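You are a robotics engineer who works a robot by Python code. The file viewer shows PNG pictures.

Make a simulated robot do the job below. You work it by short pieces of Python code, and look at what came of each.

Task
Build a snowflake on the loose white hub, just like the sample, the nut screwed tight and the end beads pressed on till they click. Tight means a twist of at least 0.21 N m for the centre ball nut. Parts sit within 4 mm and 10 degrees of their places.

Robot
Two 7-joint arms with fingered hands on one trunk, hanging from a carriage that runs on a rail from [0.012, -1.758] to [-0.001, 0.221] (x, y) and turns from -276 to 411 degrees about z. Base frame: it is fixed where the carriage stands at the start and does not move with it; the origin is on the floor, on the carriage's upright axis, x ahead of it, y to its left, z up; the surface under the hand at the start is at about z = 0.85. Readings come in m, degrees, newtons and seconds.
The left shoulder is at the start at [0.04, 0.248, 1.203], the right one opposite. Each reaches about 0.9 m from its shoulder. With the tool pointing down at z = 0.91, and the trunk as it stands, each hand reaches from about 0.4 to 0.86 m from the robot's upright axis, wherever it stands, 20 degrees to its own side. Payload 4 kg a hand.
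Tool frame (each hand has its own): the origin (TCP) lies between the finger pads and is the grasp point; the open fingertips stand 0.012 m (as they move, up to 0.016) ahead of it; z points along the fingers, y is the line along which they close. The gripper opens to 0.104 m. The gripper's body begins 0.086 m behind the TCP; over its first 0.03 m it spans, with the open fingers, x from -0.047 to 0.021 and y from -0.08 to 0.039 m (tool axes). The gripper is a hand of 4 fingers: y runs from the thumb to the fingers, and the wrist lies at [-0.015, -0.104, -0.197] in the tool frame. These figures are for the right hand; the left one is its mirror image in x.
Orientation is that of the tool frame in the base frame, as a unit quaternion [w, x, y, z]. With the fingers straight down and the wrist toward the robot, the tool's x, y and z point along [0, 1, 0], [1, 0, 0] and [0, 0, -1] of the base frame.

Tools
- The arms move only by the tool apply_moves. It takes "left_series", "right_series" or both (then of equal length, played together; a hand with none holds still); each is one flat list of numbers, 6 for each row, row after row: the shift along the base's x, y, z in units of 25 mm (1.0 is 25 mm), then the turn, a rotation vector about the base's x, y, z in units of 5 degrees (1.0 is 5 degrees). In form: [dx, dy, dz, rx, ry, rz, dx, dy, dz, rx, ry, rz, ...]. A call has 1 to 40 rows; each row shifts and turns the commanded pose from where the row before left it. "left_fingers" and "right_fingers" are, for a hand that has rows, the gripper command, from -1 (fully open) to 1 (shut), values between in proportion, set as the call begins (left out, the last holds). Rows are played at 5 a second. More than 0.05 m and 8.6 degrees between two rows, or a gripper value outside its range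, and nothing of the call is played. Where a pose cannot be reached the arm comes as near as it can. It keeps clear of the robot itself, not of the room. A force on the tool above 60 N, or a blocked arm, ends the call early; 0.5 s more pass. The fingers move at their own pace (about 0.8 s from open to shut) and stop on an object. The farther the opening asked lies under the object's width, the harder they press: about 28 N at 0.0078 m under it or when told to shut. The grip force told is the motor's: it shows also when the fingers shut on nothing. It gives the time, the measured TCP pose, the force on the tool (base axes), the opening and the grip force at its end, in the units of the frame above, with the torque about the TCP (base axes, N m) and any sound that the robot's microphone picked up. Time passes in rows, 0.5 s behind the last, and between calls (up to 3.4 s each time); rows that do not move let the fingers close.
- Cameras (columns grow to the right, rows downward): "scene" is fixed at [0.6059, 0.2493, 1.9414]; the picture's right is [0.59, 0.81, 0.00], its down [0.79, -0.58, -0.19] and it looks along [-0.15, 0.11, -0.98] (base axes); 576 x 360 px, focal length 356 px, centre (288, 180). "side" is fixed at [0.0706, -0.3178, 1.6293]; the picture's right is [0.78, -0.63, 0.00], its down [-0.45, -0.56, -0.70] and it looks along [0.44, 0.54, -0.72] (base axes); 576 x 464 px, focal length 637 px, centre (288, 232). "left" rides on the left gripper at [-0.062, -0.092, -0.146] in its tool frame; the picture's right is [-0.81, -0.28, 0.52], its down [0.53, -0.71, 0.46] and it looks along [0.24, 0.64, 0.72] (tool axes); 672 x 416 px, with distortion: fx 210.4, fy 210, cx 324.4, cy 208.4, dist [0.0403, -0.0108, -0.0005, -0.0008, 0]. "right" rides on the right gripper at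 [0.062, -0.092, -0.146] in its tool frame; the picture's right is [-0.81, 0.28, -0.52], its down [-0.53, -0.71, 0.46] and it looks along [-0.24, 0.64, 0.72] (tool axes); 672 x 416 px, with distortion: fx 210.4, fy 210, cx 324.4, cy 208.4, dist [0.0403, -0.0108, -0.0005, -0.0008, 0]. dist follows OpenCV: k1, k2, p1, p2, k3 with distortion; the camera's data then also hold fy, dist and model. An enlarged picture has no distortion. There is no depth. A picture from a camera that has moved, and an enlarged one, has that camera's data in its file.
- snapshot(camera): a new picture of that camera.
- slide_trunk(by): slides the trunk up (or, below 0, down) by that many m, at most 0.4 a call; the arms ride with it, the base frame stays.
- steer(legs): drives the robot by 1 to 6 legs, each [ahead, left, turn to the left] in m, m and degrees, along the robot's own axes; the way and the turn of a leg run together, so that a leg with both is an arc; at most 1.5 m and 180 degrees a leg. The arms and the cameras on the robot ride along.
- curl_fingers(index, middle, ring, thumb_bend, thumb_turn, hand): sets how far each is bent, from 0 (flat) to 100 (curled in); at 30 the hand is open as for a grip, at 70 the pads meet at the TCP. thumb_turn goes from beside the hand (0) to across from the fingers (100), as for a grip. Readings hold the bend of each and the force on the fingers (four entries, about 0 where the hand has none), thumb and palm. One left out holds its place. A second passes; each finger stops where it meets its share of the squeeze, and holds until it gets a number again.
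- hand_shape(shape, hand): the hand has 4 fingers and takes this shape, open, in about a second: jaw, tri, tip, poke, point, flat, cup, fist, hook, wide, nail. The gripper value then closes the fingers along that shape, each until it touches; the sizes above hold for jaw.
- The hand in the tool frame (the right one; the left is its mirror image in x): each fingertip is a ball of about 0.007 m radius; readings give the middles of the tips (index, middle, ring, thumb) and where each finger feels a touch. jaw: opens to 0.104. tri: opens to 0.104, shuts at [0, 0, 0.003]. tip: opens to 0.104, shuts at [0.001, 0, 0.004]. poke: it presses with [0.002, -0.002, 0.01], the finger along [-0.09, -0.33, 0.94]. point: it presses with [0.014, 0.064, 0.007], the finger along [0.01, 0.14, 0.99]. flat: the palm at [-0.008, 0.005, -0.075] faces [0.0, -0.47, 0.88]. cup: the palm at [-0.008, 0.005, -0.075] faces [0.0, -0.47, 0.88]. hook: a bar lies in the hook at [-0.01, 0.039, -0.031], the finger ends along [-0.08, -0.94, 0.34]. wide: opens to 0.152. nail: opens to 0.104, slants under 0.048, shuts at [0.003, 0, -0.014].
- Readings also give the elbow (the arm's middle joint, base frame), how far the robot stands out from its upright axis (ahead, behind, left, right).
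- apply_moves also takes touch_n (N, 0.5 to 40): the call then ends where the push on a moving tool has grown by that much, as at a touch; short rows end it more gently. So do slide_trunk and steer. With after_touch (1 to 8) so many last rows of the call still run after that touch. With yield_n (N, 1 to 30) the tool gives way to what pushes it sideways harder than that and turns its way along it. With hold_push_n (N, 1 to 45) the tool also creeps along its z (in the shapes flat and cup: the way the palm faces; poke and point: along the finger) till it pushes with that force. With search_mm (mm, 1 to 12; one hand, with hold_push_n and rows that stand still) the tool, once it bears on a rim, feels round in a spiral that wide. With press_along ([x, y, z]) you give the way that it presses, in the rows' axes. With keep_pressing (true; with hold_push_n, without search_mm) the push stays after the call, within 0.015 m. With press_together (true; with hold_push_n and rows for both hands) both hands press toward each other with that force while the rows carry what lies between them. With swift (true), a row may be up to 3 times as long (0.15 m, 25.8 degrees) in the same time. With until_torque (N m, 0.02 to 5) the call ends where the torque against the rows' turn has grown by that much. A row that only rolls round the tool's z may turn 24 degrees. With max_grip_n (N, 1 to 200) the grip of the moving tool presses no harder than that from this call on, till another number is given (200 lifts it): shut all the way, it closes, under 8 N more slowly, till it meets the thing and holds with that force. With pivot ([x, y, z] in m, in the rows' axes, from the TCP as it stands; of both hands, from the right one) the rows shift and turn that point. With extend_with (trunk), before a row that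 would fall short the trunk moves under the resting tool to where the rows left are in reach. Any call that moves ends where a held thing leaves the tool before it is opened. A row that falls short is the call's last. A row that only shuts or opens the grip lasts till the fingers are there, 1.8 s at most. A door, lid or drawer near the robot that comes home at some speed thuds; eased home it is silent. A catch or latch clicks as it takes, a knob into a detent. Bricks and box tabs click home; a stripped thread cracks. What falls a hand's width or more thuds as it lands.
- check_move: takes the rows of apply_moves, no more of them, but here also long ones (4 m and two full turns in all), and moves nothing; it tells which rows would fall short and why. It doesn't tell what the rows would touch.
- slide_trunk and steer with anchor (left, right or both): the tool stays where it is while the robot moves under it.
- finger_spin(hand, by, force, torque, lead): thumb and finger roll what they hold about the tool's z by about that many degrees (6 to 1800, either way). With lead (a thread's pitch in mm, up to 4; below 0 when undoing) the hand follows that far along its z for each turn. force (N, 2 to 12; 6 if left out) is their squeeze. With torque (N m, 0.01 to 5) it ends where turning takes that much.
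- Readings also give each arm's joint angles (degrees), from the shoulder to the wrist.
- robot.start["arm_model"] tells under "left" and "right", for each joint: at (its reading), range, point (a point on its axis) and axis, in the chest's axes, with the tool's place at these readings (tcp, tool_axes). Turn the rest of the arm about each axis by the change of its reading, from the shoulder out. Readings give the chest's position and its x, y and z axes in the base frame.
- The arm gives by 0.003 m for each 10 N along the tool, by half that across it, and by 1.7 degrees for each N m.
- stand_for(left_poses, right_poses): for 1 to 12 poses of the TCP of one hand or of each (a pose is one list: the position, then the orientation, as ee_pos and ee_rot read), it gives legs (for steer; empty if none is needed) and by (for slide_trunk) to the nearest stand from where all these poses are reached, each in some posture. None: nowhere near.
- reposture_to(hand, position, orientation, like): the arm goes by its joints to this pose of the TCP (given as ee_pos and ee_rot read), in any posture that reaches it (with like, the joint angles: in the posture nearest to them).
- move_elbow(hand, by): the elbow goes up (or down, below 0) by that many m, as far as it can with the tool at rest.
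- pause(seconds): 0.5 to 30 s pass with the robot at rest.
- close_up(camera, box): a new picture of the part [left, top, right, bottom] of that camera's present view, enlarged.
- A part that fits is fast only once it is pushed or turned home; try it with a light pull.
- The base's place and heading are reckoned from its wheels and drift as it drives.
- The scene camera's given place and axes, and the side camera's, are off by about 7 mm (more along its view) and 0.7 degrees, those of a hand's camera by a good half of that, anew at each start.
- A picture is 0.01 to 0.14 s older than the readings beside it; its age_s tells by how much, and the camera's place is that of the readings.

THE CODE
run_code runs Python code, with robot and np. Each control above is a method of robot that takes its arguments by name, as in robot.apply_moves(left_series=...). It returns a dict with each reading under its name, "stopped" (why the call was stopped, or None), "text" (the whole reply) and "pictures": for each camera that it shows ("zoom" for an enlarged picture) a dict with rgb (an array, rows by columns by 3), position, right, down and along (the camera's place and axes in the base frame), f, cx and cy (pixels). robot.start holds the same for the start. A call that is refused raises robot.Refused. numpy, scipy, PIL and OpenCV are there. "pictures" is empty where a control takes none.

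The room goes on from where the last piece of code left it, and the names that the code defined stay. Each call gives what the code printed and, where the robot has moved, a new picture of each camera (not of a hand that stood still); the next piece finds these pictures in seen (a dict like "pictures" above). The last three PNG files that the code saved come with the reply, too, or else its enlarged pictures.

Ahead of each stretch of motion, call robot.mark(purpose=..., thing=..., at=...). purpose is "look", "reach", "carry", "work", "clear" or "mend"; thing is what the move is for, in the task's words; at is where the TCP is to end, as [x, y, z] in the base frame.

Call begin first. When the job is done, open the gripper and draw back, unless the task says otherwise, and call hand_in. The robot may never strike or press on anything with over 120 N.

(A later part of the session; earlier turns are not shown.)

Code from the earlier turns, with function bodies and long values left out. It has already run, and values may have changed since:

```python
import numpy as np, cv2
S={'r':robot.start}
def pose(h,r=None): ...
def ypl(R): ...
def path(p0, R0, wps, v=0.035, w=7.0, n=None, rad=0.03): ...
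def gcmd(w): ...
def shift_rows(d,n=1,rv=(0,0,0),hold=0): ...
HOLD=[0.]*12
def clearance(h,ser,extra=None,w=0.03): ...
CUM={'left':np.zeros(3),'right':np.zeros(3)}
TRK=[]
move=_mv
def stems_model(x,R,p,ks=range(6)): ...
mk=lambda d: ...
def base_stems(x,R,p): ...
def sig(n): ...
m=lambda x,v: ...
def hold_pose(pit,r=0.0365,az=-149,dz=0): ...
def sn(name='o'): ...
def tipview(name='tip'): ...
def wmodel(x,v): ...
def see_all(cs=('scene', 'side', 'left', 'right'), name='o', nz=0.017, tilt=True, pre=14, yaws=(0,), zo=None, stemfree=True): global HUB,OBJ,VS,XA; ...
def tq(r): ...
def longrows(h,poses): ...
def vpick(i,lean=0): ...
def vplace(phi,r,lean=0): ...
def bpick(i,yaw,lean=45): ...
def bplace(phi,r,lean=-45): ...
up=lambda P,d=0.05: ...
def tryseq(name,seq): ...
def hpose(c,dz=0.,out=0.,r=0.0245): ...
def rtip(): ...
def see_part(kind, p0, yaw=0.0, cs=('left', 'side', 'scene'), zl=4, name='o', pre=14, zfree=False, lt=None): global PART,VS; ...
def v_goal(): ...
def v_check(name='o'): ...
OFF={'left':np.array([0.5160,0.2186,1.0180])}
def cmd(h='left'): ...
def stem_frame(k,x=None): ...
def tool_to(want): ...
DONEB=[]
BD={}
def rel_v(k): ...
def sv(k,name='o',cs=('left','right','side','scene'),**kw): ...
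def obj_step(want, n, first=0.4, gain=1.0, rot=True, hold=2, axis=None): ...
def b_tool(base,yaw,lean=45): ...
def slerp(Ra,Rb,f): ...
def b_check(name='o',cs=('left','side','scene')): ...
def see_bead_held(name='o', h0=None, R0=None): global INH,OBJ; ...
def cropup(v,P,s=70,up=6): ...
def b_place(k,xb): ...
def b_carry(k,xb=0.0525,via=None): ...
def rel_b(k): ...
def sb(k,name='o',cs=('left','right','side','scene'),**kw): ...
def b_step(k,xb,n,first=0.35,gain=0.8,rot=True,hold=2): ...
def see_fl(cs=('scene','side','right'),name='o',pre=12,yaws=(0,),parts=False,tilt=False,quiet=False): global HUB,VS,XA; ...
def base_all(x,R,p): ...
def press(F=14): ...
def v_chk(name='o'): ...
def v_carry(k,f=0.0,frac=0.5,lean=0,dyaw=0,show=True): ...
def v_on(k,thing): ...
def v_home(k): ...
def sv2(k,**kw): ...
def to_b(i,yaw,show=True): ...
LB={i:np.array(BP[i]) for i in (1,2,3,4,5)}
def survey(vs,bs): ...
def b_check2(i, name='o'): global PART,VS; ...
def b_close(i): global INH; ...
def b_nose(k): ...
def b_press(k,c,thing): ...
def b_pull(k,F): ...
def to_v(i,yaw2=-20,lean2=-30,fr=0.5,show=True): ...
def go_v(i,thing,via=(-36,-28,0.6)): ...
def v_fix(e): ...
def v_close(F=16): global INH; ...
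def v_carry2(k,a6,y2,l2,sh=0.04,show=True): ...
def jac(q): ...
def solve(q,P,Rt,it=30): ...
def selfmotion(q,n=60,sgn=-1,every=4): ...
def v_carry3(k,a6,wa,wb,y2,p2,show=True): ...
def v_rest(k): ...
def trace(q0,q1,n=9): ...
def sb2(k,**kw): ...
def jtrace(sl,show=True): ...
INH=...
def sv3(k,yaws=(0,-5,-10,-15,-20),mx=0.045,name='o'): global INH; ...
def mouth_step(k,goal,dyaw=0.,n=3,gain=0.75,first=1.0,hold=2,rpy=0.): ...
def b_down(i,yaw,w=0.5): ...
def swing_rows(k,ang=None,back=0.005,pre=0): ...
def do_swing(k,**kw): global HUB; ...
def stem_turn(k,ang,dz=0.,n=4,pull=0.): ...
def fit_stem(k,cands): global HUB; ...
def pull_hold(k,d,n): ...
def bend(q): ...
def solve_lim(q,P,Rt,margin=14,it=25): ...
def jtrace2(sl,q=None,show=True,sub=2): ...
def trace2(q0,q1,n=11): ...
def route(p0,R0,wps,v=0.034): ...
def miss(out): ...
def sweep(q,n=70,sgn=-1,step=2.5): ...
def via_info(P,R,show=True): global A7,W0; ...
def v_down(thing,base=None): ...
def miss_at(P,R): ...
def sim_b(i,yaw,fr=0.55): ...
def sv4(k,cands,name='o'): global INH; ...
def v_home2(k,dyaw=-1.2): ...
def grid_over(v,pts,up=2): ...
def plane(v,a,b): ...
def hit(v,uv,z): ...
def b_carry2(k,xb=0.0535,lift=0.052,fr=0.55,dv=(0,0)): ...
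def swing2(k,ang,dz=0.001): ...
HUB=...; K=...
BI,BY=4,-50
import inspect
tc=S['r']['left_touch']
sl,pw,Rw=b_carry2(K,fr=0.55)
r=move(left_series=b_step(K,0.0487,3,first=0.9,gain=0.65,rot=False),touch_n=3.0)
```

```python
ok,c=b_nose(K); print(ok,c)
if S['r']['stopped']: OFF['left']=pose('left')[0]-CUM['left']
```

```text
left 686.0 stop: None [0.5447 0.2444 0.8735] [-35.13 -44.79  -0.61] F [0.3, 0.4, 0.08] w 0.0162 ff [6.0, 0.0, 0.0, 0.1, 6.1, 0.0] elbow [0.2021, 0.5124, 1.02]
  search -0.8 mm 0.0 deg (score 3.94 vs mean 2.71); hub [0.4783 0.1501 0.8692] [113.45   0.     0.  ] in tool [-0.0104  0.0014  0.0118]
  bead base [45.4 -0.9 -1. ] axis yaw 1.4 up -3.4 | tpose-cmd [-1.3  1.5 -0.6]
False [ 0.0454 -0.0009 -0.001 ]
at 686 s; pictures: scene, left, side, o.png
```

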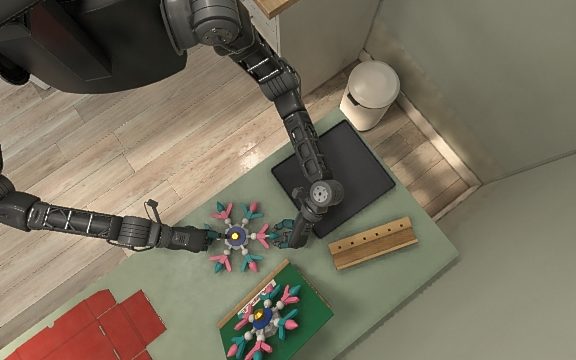

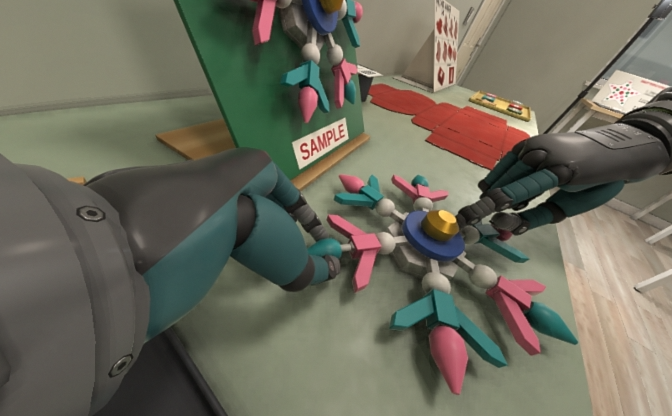

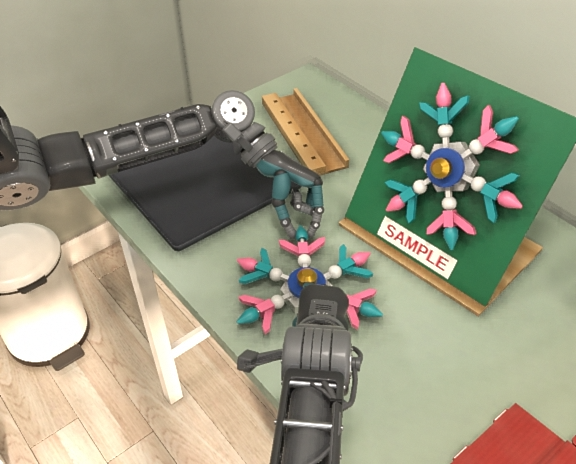

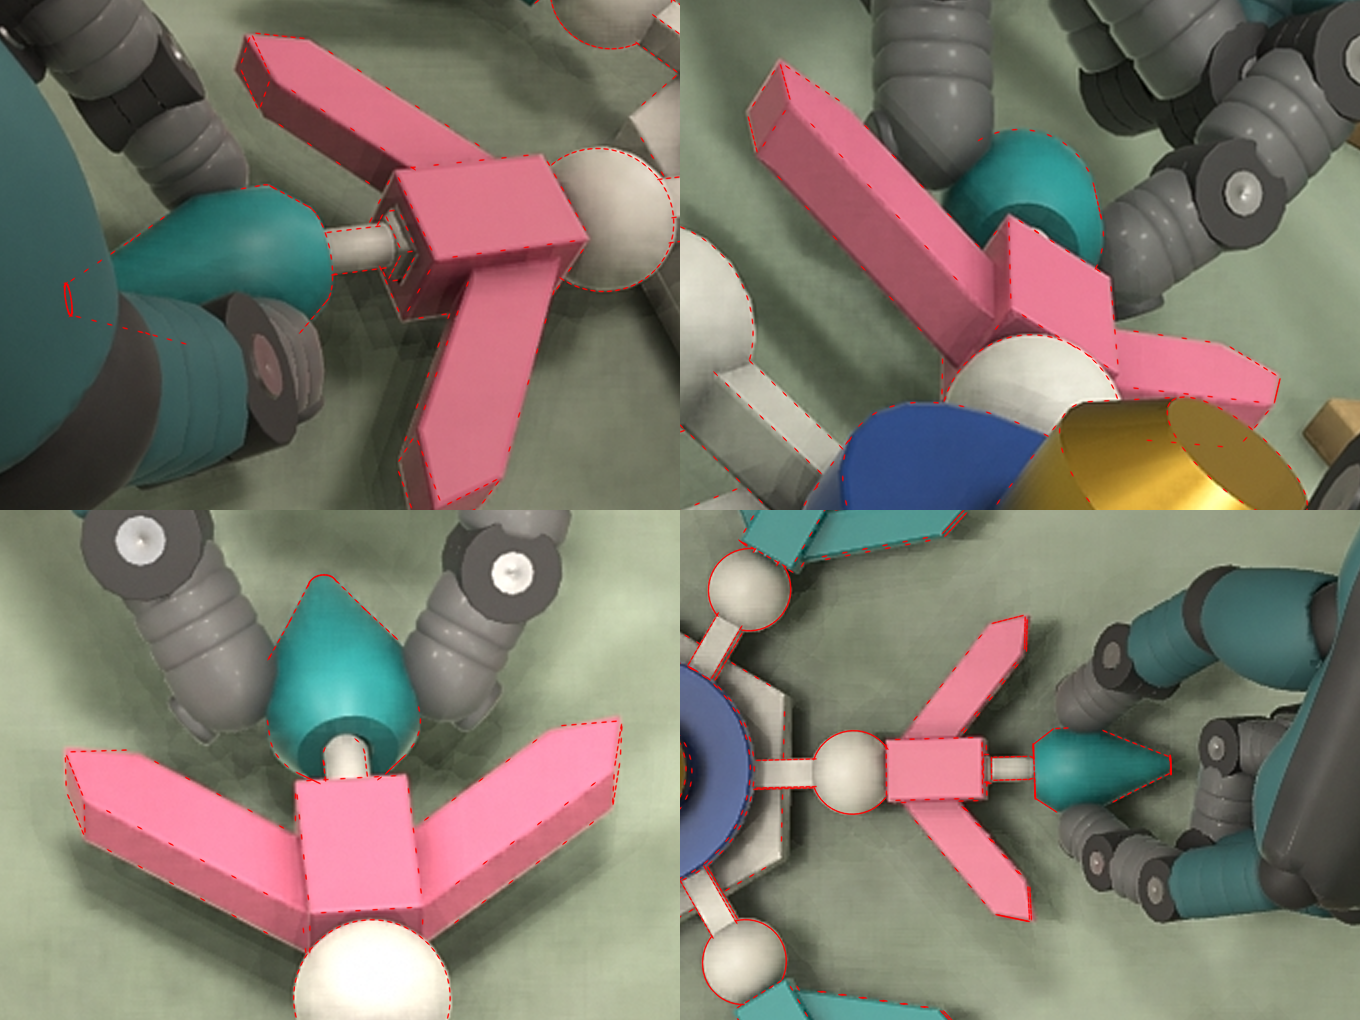

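```python
r=move(left_series=b_step(K,0.0420,5,first=0.35,gain=0.7,rot=False),touch_n=2.8)
if r['stopped']: OFF['left']=pose('left')[0]-CUM['left']
print(r['left_touch'])
c,a=sb(K,verbose=0)
```

```text
left 688.0 stop: None [0.5435 0.241  0.8752] [-35.13 -44.79  -0.61] F [-0.09, 0.04, -0.14] w 0.0171 ff [6.0, 0.0, 0.0, 0.0, 6.1, 0.0] elbow [0.201, 0.5098, 1.0219]
[[-0.0007, 0.0104, 0.004], None, None, [-0.0004, -0.011, 0.003]]
  search -3.2 mm 0.8 deg (score 2.73 vs mean 2.12); hub [0.4785 0.1507 0.8692] [113.95   0.     0.  ] in tool [-0.013   0.0012  0.009 ]
  bead base [41.4 -3.3  5.3] axis yaw 2.2 up -2.8 | tpose-cmd [0.6 0.1 1.2]
at 688 s; pictures: scene, right, side, o.png
```

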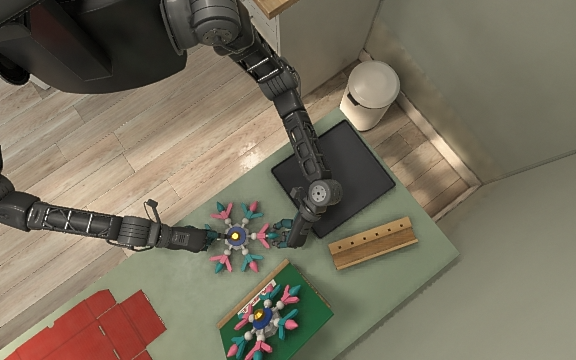

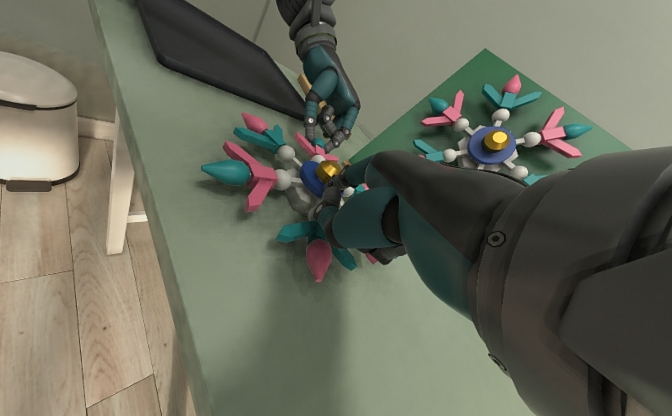

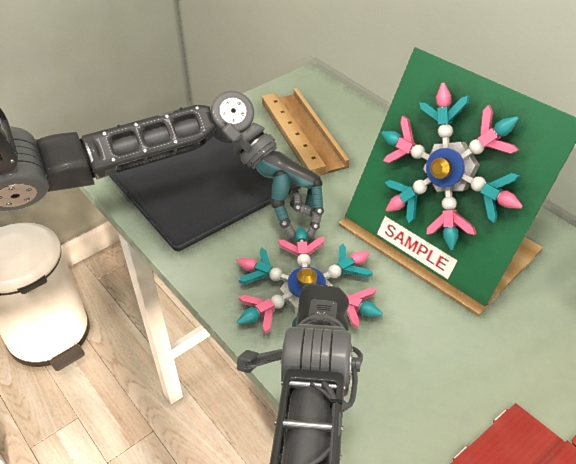

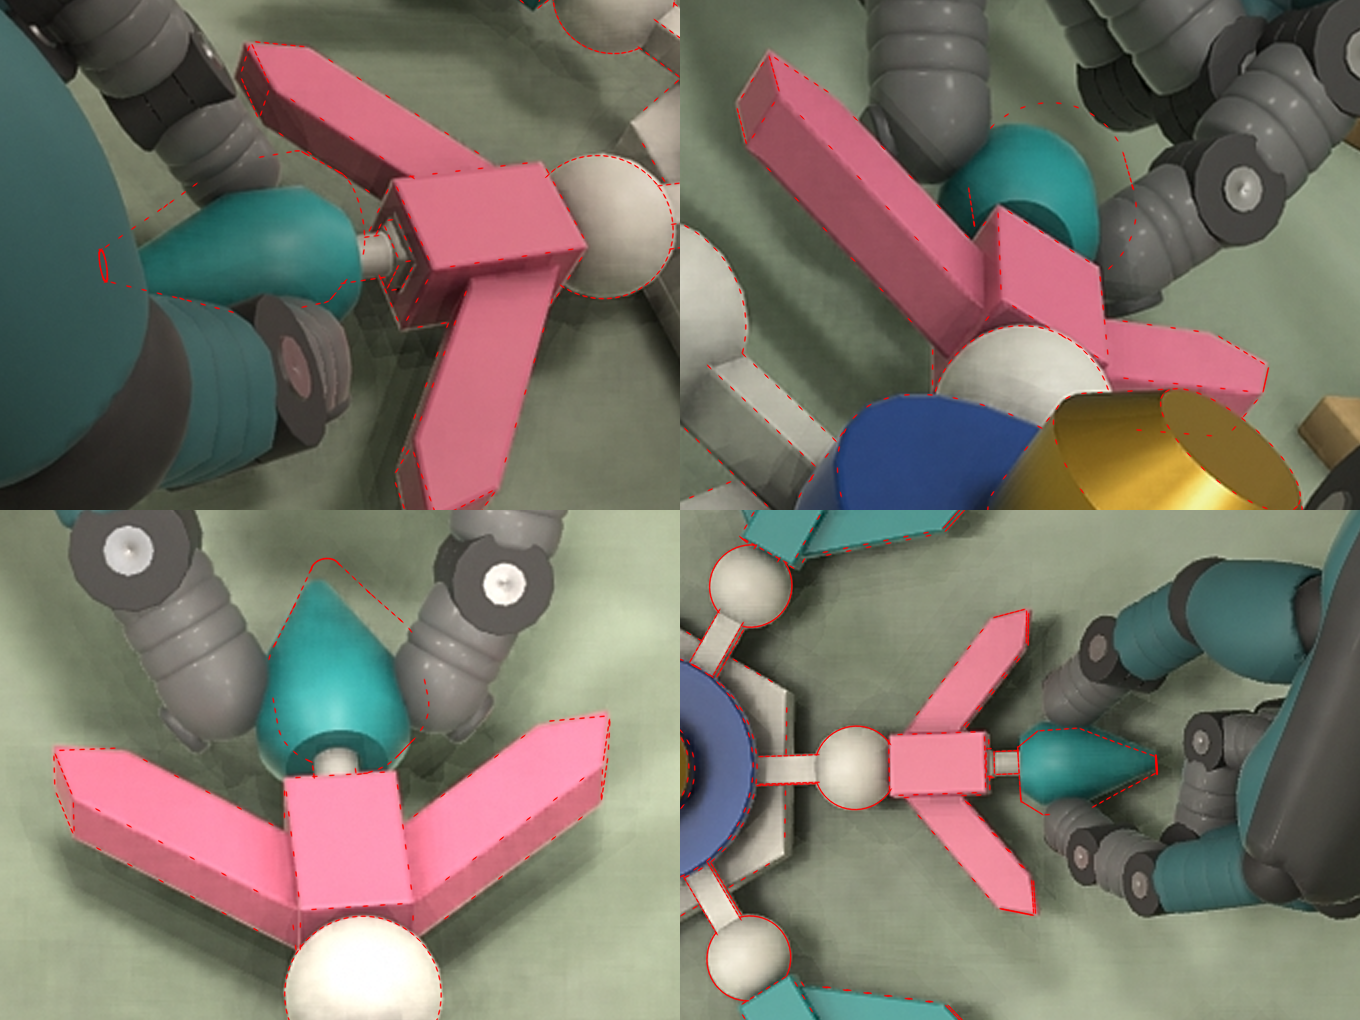

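```python
INH[0]=np.array([-0.0102,0.0,0.0126])
c,a=sb2(K)
```

```text
coarse [3.11 3.11 3.11] [-0.0094 -0.0011  0.0131] [-35.78  49.32 -92.11]
 views: le:722/0.42 ri:390/0.36 si:546/0.38 sc:1082/0.41
  ox=533.05(0.16), oy=228.04(0.15), oz=873.33(0.14), ao1=0.06(1.46), ao2=-0.06(2.07), ao3=-0.65(0.29), odep=0.70(1.20), hx=478.53(0.13), hy=150.68(0.13), ah3=-0.00(0.02)
  search -1.0 mm 0.0 deg (score 4.20 vs mean 2.85); hub [0.4785 0.1507 0.8692] [113.95   0.     0.  ] in tool [-0.0096 -0.0016  0.0125]
  bead base [41.2 -0.5  0.3] axis yaw -0.5 up -1.6 | tpose-cmd [0.6 0.  1.1]
at 688 s; pictures: o.png
```

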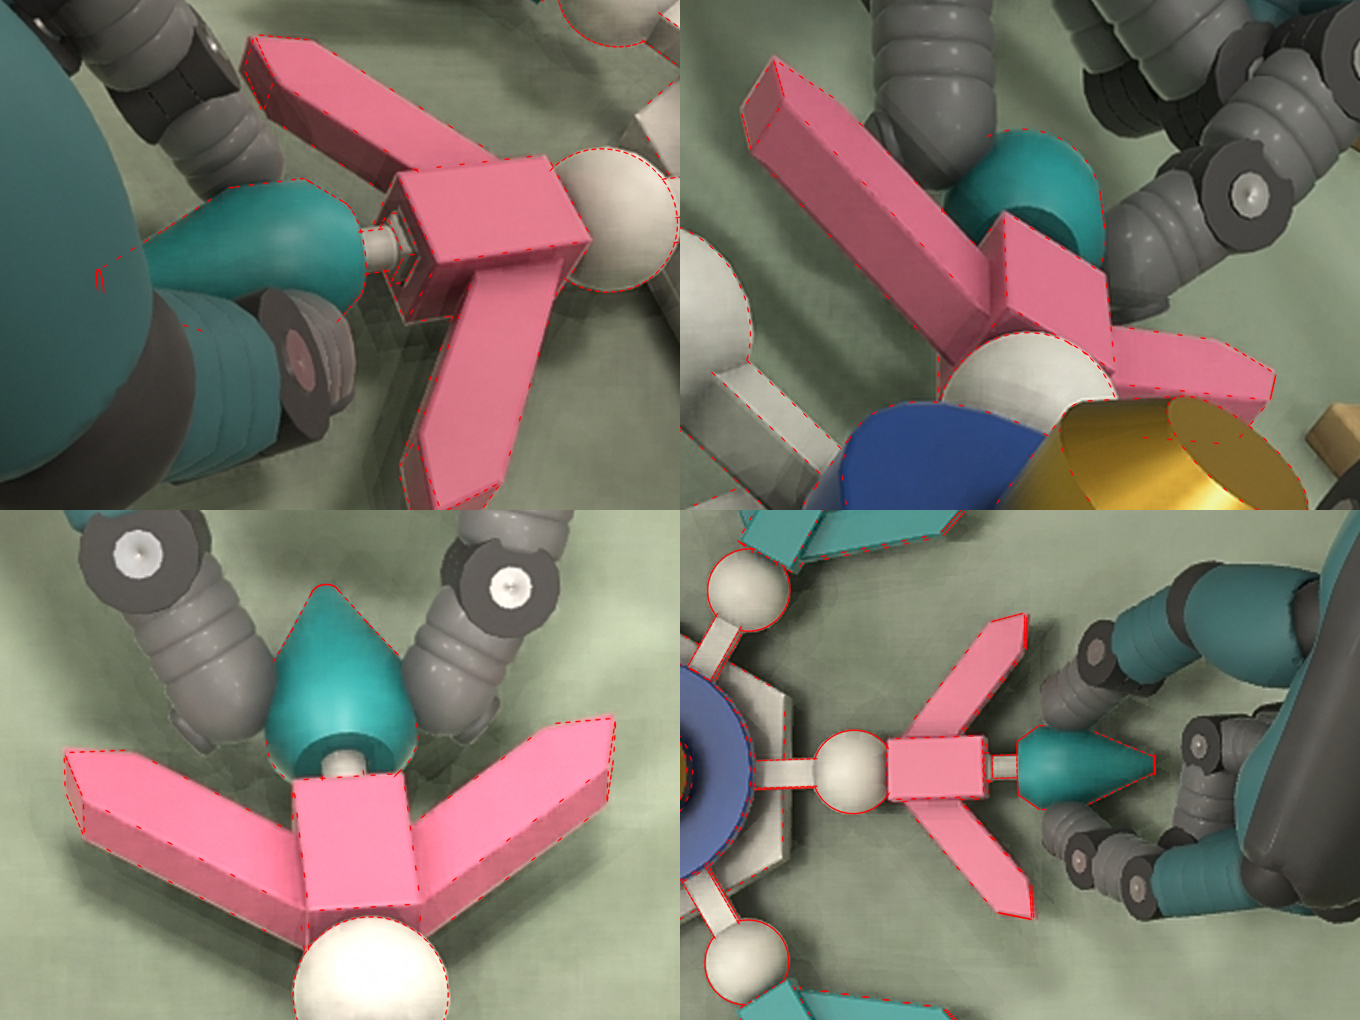

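```python
snapd,c,F=b_press(K,c,'teal end bead')
if S['r']['stopped']: OFF['left']=pose('left')[0]-CUM['left']
```

```text
left 690.8 stop: None [0.5376 0.2354 0.8764] [-35.13 -44.79  -0.61] F [1.29, 1.45, 0.81] w 0.0155 ff [10.3, 0.0, 0.0, 0.1, 10.7, 0.0] elbow [0.1961, 0.5135, 1.0192]
  axial force 1.9 snap False
  search 1.2 mm 0.0 deg (score 4.09 vs mean 2.83); hub [0.4771 0.149  0.8692] [114.07   0.     0.  ] in tool [-0.0082 -0.0007  0.0133]
  bead base [36.  -0.  -0.2] axis yaw -1.3 up -1.3 | tpose-cmd [-0.2  1.7  2.3]
at 691 s; pictures: scene, right, left, side, o.png
```

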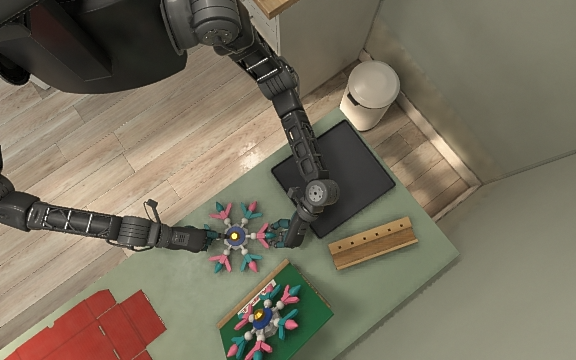

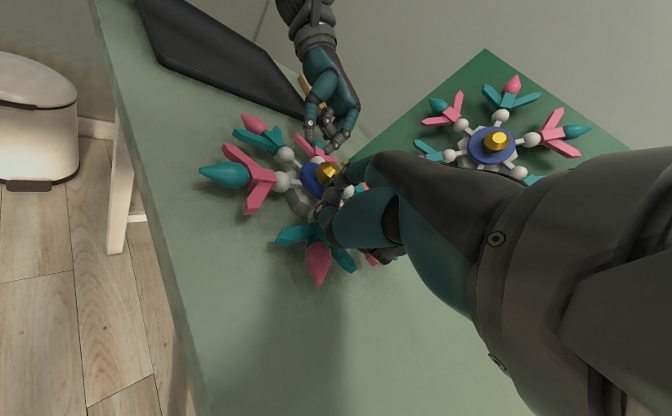

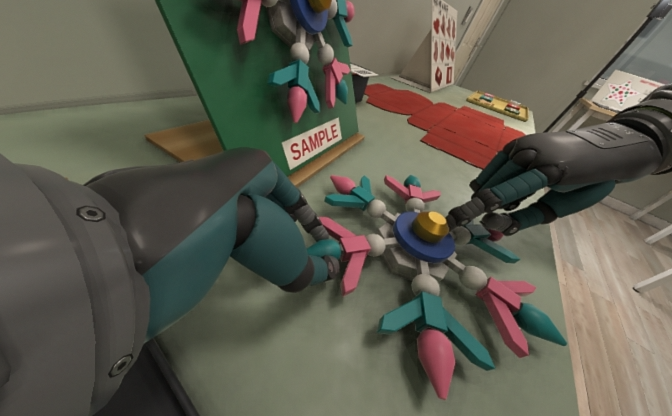

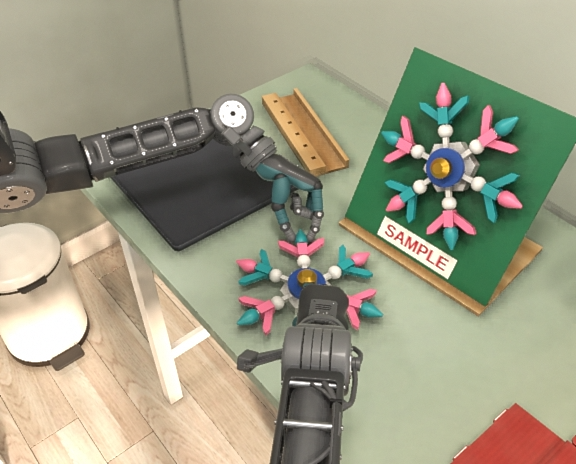

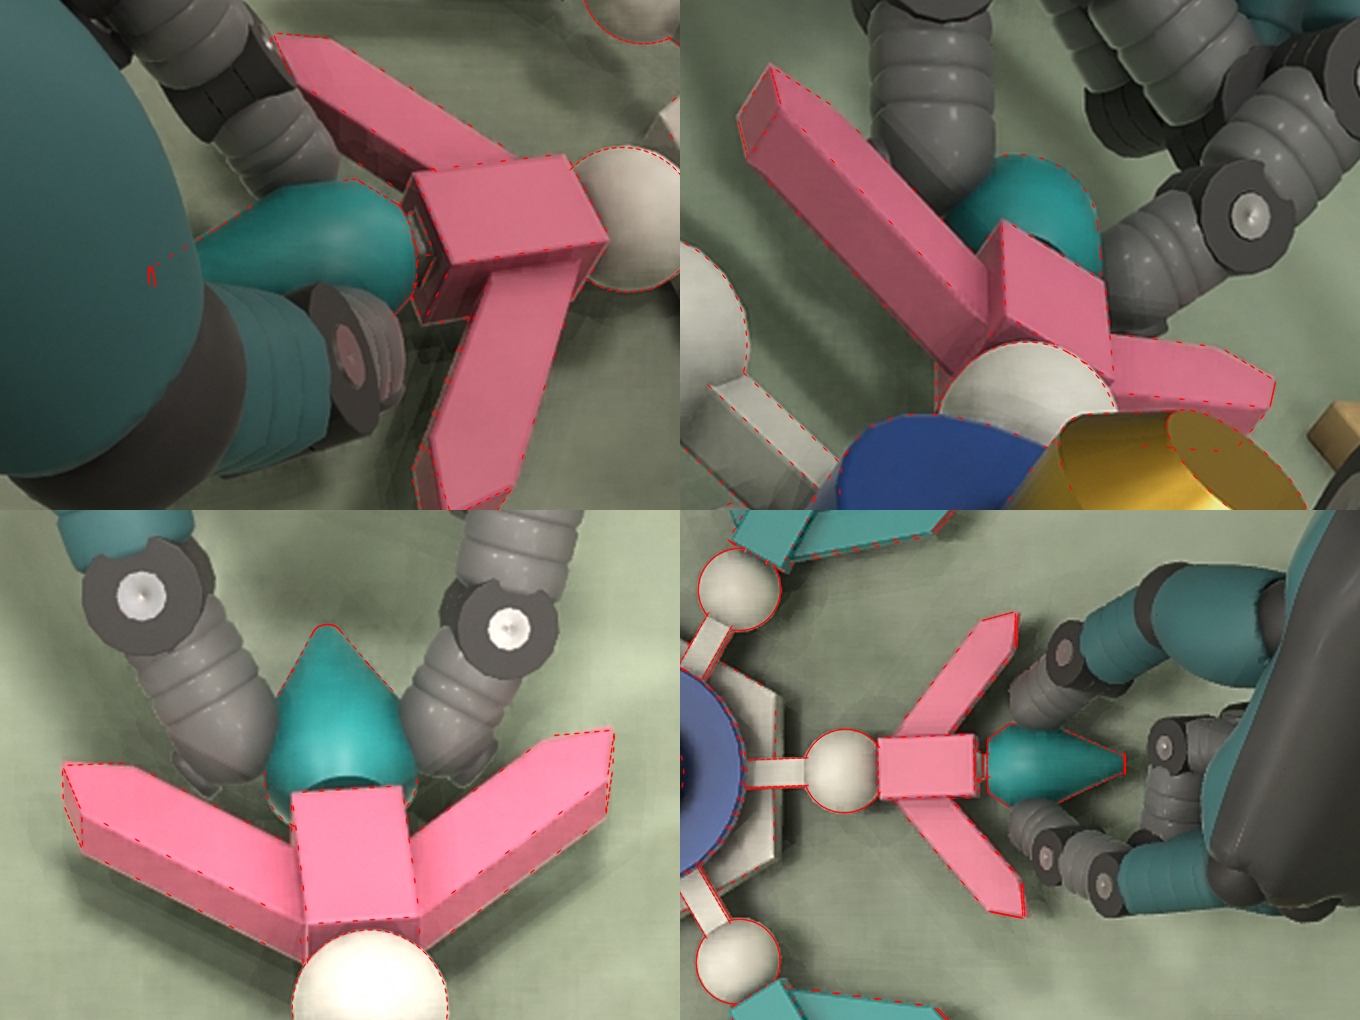

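```python
print(S['r']['text'])
print(HUB, c, OFF, CUM)
try: print(rtip())
except Exception as e: print(e)
print(TRK[-6:])
```

```text
t: 690.8
left_ee_pos: [0.5376, 0.2354, 0.8764]
left_ee_rot: [0.18, 0.82, 0.428, -0.336]
left_force: [1.5, 0.2, 1.3]
left_mean force: [1.29, 1.45, 0.81]
left_moment: [0.04, 0.0, 0.02]
left_width: 0.0155
left_gripper_force: 7.2
left_shape: tip
left_bend: [64.0, 100.0, 100.0, 63.0, 100.0]
left_finger forces: [10.3, 0.0, 0.0, 0.1, 10.7, 0.0]
left_fingertips: [[-0.0017, 0.0132, 0.0041], [0.008, -0.0022, -0.0586], [0.0256, -0.0036, -0.0662], [-0.0002, -0.0158, 0.0019]]
left_touch: [[0.0002, 0.0092, 0.0044], -, -, [0.0002, -0.0107, 0.0032]]
left_joint angles: [-4.1, 20.1, 9.6, 93.4, 71.8, -67.7, -11.9]
left_elbow: [0.1961, 0.5135, 1.0192]
right_ee_pos: [0.4332, 0.0792, 0.8715]
right_ee_rot: [0.05, 0.394, 0.91, 0.122]
right_force: [0.1, -0.5, 14.5]
right_mean force: [-0.54, -0.54, 15.14]
right_still pressing with: 14
right_moment: [0.73, -0.48, 0.01]
right_width: 0.0962
right_gripper_force: 0.2
right_shape: point
right_bend: [30.0, 100.0, 100.0, 98.0, 87.0]
right_finger forces: [14.1, 0.0, 0.0, 0.1, 0.0, 0.0]
right_fingertips: [[0.0136, 0.0605, -0.0003], [-0.0107, -0.0072, -0.0576], [-0.0251, -0.0091, -0.0623], [0.0178, 0.0301, -0.0267]]
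right_touch: [[0.0145, 0.0598, 0.0043], -, -, -]
right_joint angles: [46.3, 30.5, -84.0, 97.7, 48.7, -26.9, 2.3]
right_elbow: [0.0687, -0.2609, 1.1196]
left joints allow a turn about the tool's z of: [140.0, -190.0]
trunk travel left (down, up): [-0.444, 0.319]
robot x, y, heading: [-0.0019, 0.1981, -24.3]
stands out: [0.529, 0.094, 0.489, 0.455]
chest position: [0.0001, 0.199, 1.3235]
chest axes: [[0.9084, -0.4182, 0.0008], [0.4182, 0.9084, 0.0004], [-0.0009, 0.0, 1.0]]
[array([0.4771, 0.149 , 0.8692]), array([[-0.4078, -0.913 ,  0.    ],
       [ 0.913 , -0.4078,  0.    ],
       [ 0.    ,  0.    ,  1.    ]])] [ 0.036  -0.     -0.0002] {'left': array([0.5294, 0.2325, 1.0188])} {'left': array([ 0.0081,  0.0003, -0.1447]), 'right': array([-0.0926,  0.1514, -0.1168])}
  holder tip r 0.0224 az -116.6 h 0.0205
[0.4671 0.129  0.8897]
[('left', 678.2, None, array([0.5282, 0.2338, 1.0202])), ('left', 682.3, None, array([0.529 , 0.2334, 1.0221])), ('left', 683.7, None, array([0.5287, 0.2345, 1.0211])), ('left', 686.0, None, array([0.5289, 0.2345, 1.0186])), ('left', 688.0, None, array([0.5301, 0.2336, 1.0197])), ('left', 690.8, None, array([0.5295, 0.2351, 1.0211]))]
at 691 s; pictures: none, as the robot has not moved
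```

```python
b,Rs_=stem_frame(K); u=Rs_[:,0]
robot.mark(purpose='work',thing='teal end bead',at=list(pose('left')[0]-u*0.003))
r=move(left_series=shift_rows(-u*0.0038,4,hold=2),touch_n=10)
if r['stopped']: OFF['left']=pose('left')[0]-CUM['left']
F=np.array(r.get('left_mean force',r['left_force']))@u
print('axial %.1f'%F,'snap' in r['text'], 'click' in r['text'], r['right_bend'], r['right_ee_pos'], r.get('right_mean force'))
c,a=sb(K,verbose=0)
```

```text
left 692.5 stop: None [0.5359 0.2328 0.8763] [-34.5  -44.87   0.09] F [2.04, 3.05, 1.55] w 0.0163 ff [11.6, 0.1, 0.1, 0.0, 12.2, 0.0] elbow [0.1958, 0.5115, 1.0172]
   | heard: snap
axial 3.7 True False [29.0, 100.0, 100.0, 98.0, 87.0] [0.4311, 0.0764, 0.8699] [-1.96, -2.73, 14.48]
  search -0.4 mm 0.0 deg (score 4.17 vs mean 2.99); hub [0.4766 0.1478 0.8692] [114.21   0.     0.  ] in tool [-0.0079  0.0012  0.0121]
  bead base [35.1 -0.2  0.5] axis yaw -0.6 up -1.5 | tpose-cmd [-1.3  3.1  2.3]
at 693 s; pictures: scene, right, side, o.png
```

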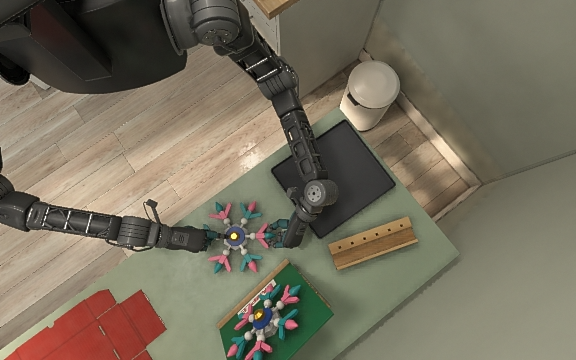

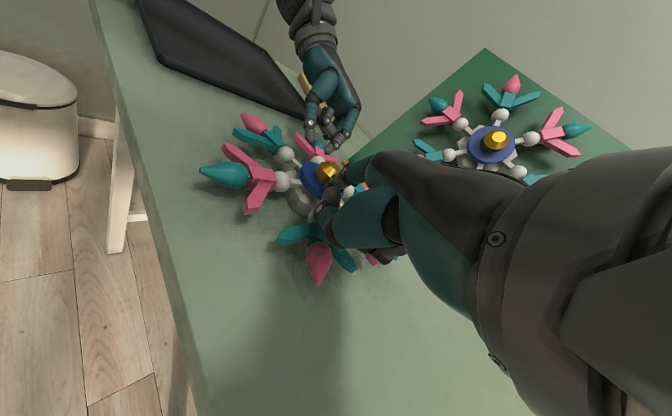

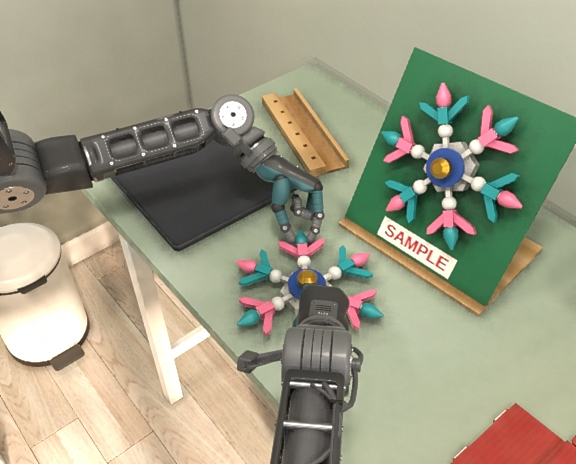

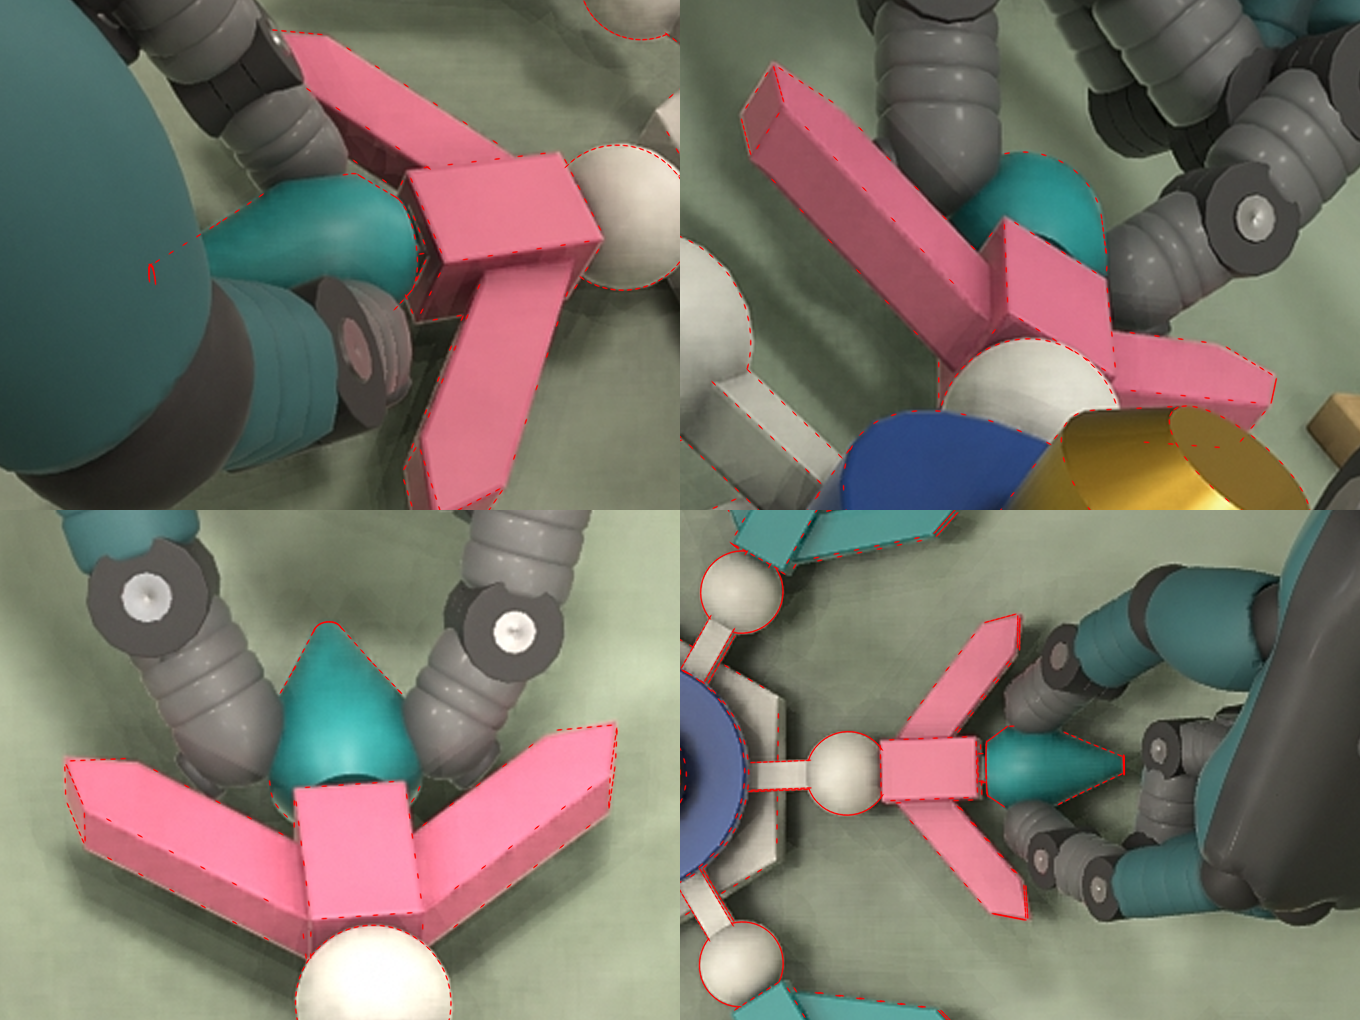

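```python
c=b_pull(K,F+1.0)
print(S['r']['left_touch'],S['r']['right_mean force'])
```

```text
left 694.0 stop: None [0.5396 0.2343 0.876 ] [-34.71 -44.85   0.01] F [-0.75, -0.54, 1.82] w 0.0167 ff [10.4, 0.0, 0.1, 0.0, 11.0, 0.1] elbow [0.1986, 0.5107, 1.021]
  pull force -0.9
  search -2.4 mm 1.6 deg (score 3.87 vs mean 2.85); hub [0.4784 0.1498 0.8692] [114.14   0.     0.  ] in tool [-0.0086 -0.0021  0.0114]
  bead base [35.1 -0.3  0.4] axis yaw -0.5 up -1.7 | tpose-cmd [-0.3 -2.2  1.3]
[[-0.0015, 0.0088, 0.0031], None, None, [-0.0012, -0.0114, 0.0031]] [-0.28, -1.14, 12.32]
at 694 s; pictures: scene, left, side, pull.png
```

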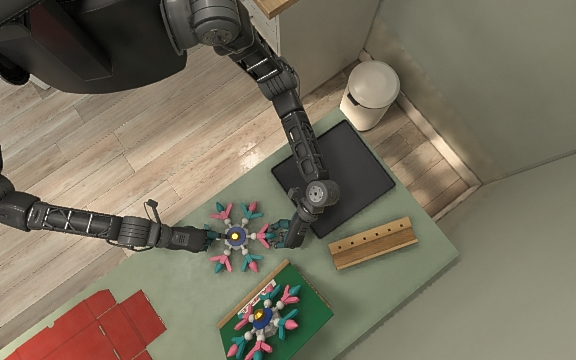

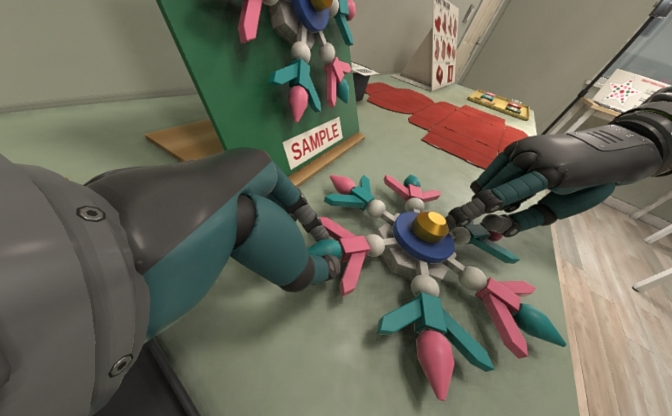

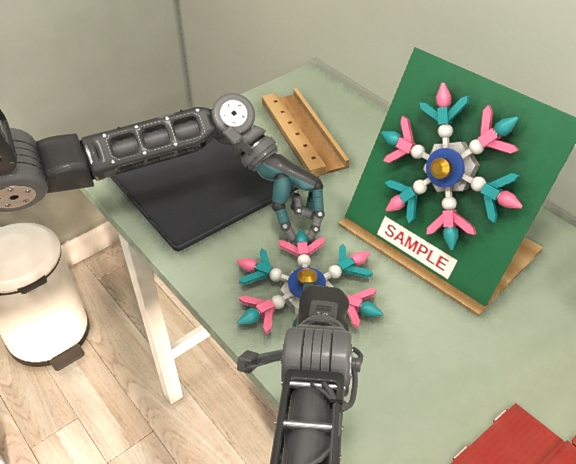

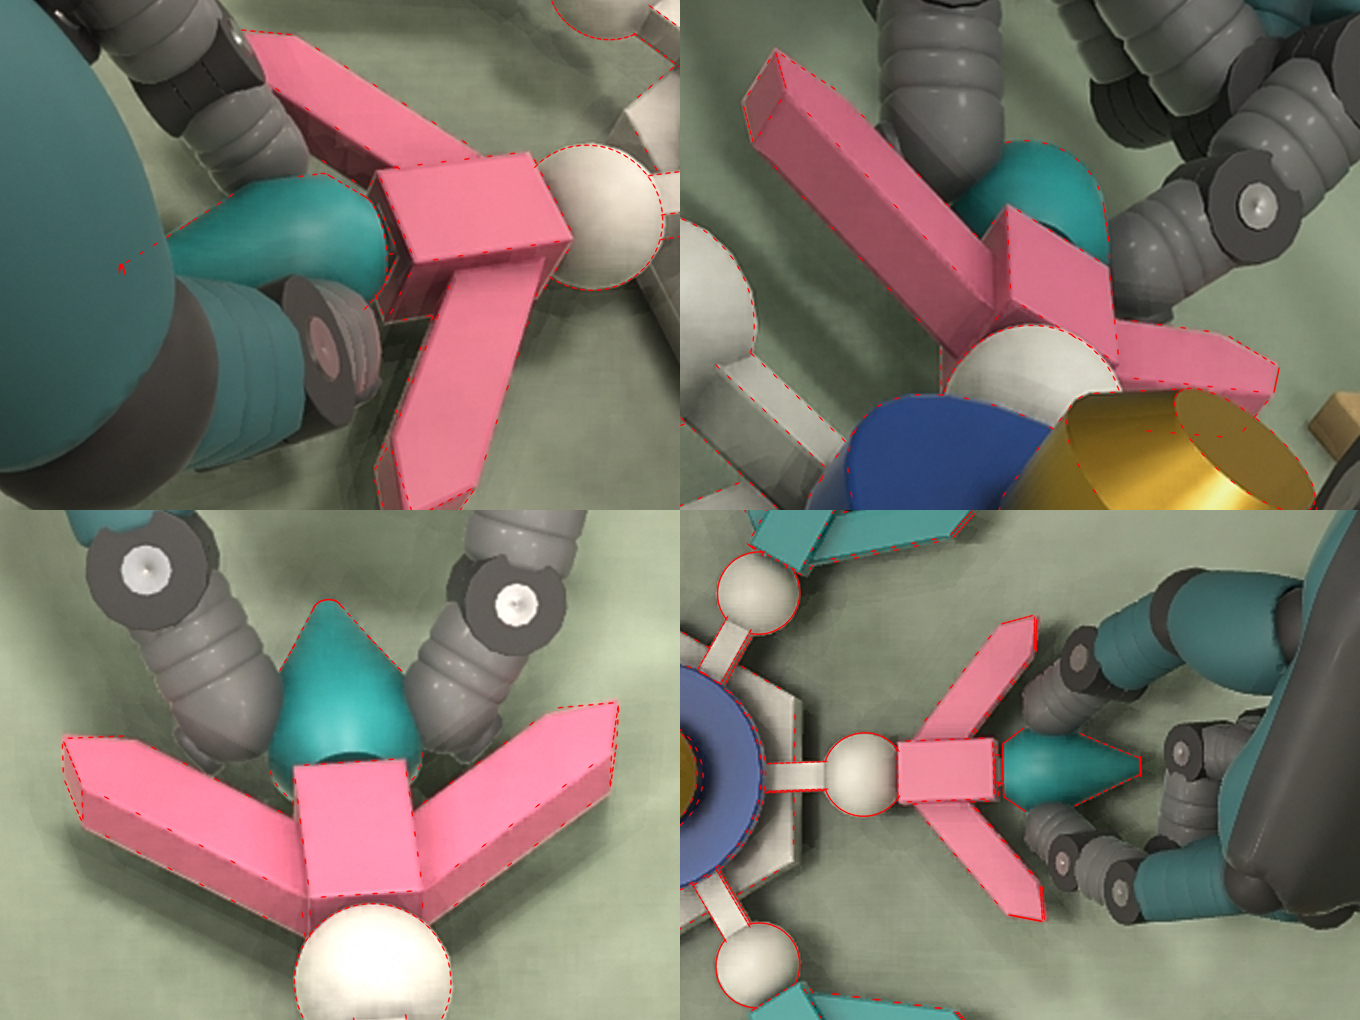

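```python
DONEB.append(K); BD[K]=0.0351
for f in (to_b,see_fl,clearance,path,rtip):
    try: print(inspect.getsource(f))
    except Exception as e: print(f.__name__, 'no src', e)
print(pose('right'), ypl(pose('right')[1]), S['r']['right_joint angles'])
print(robot.start.get('left_ee_pos'),robot.start.get('right_ee_pos'))
```

```text
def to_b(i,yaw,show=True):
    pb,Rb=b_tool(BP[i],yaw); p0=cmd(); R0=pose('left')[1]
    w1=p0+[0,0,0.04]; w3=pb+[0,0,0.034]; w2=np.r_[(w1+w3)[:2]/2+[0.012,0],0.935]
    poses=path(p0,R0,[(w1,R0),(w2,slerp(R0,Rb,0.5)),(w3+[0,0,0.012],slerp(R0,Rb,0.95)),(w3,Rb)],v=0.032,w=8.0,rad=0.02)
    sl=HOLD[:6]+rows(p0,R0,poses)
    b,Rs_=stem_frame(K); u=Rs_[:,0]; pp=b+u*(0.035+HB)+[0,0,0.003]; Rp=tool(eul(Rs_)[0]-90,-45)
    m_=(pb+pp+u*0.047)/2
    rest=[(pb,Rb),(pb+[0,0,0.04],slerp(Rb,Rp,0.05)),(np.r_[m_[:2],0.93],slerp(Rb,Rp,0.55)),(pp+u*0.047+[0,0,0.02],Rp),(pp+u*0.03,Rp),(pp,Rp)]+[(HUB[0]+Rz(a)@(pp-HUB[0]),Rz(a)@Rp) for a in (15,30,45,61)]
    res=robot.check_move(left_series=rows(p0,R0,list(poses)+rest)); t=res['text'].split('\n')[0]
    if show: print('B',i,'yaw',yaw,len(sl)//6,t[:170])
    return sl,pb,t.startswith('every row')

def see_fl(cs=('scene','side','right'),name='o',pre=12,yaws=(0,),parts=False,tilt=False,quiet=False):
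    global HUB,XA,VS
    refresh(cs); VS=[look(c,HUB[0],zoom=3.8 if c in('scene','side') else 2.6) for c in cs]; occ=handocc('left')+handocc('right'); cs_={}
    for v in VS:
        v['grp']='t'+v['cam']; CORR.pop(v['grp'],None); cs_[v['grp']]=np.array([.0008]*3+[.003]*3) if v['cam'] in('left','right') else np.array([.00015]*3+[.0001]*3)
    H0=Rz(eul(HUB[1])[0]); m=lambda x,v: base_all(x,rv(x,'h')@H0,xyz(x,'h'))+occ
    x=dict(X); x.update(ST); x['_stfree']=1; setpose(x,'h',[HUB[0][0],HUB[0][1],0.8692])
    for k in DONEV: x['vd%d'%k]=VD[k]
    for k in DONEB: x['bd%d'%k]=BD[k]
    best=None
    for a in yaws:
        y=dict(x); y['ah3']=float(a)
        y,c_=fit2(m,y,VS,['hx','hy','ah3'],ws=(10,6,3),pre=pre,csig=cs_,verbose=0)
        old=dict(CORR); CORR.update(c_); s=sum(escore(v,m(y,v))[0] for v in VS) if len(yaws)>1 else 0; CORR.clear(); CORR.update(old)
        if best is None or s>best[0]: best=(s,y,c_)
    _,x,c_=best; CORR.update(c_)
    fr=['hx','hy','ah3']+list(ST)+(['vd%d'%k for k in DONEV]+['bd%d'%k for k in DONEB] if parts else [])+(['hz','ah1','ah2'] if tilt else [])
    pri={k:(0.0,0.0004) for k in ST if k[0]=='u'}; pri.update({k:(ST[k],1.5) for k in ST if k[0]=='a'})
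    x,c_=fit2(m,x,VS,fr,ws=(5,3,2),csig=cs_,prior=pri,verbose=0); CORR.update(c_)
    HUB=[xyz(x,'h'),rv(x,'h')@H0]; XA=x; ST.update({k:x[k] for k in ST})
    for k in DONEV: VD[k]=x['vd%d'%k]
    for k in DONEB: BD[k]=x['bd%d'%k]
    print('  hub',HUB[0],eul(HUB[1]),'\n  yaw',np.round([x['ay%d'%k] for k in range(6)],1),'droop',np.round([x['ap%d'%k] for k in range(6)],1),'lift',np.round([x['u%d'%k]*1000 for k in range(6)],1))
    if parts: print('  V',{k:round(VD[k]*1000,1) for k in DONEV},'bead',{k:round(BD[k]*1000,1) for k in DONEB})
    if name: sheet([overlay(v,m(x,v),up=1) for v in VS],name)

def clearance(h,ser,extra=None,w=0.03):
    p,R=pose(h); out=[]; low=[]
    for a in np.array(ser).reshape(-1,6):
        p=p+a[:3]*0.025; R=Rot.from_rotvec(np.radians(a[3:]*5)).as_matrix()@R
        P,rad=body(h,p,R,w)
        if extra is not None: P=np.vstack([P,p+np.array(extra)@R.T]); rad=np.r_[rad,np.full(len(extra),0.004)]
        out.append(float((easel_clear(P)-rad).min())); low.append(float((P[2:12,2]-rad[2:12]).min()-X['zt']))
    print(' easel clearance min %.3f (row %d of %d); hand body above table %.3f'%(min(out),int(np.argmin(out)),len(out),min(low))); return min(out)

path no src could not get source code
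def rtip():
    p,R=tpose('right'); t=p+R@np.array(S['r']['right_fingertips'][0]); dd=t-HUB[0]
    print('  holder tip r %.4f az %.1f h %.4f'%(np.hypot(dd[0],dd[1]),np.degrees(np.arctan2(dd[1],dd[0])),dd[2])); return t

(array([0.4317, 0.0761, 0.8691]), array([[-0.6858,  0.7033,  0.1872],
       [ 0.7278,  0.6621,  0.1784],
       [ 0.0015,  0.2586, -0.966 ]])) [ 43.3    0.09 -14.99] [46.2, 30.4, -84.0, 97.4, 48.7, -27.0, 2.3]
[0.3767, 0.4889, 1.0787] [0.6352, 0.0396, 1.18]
at 694 s; pictures: none, as the robot has not moved
```

```python
p0,R0=pose('left'); z=R0[:,2]
w1=p0-z*0.026; w2=w1-z*0.015+[0,0,0.035]
sl=[0.]*12+shift_rows(-z*0.026,3)+shift_rows(w2-w1,2)
clearance('left',sl,w=0.025); print(robot.check_move(left_series=sl)['text'].split('\n')[0][:150])
robot.mark(purpose='clear',thing='teal end bead',at=list(w2))
r=move(left_series=sl,left_fingers=gcmd(0.0225))
```

```text
easel clearance min 0.039 (row 0 of 7); hand body above table 0.012
every row is in reach
left 696.4 stop: None [0.5551 0.2598 0.9394] [-34.73 -44.76  -0.06] F [-0.1, -0.9, 0.2] w 0.0237 ff [0.0, 0.1, 0.1, 0.0, 0.0, 0.1] elbow [0.2146, 0.5275, 1.0293]
at 696 s; pictures: scene, right, left, side
```

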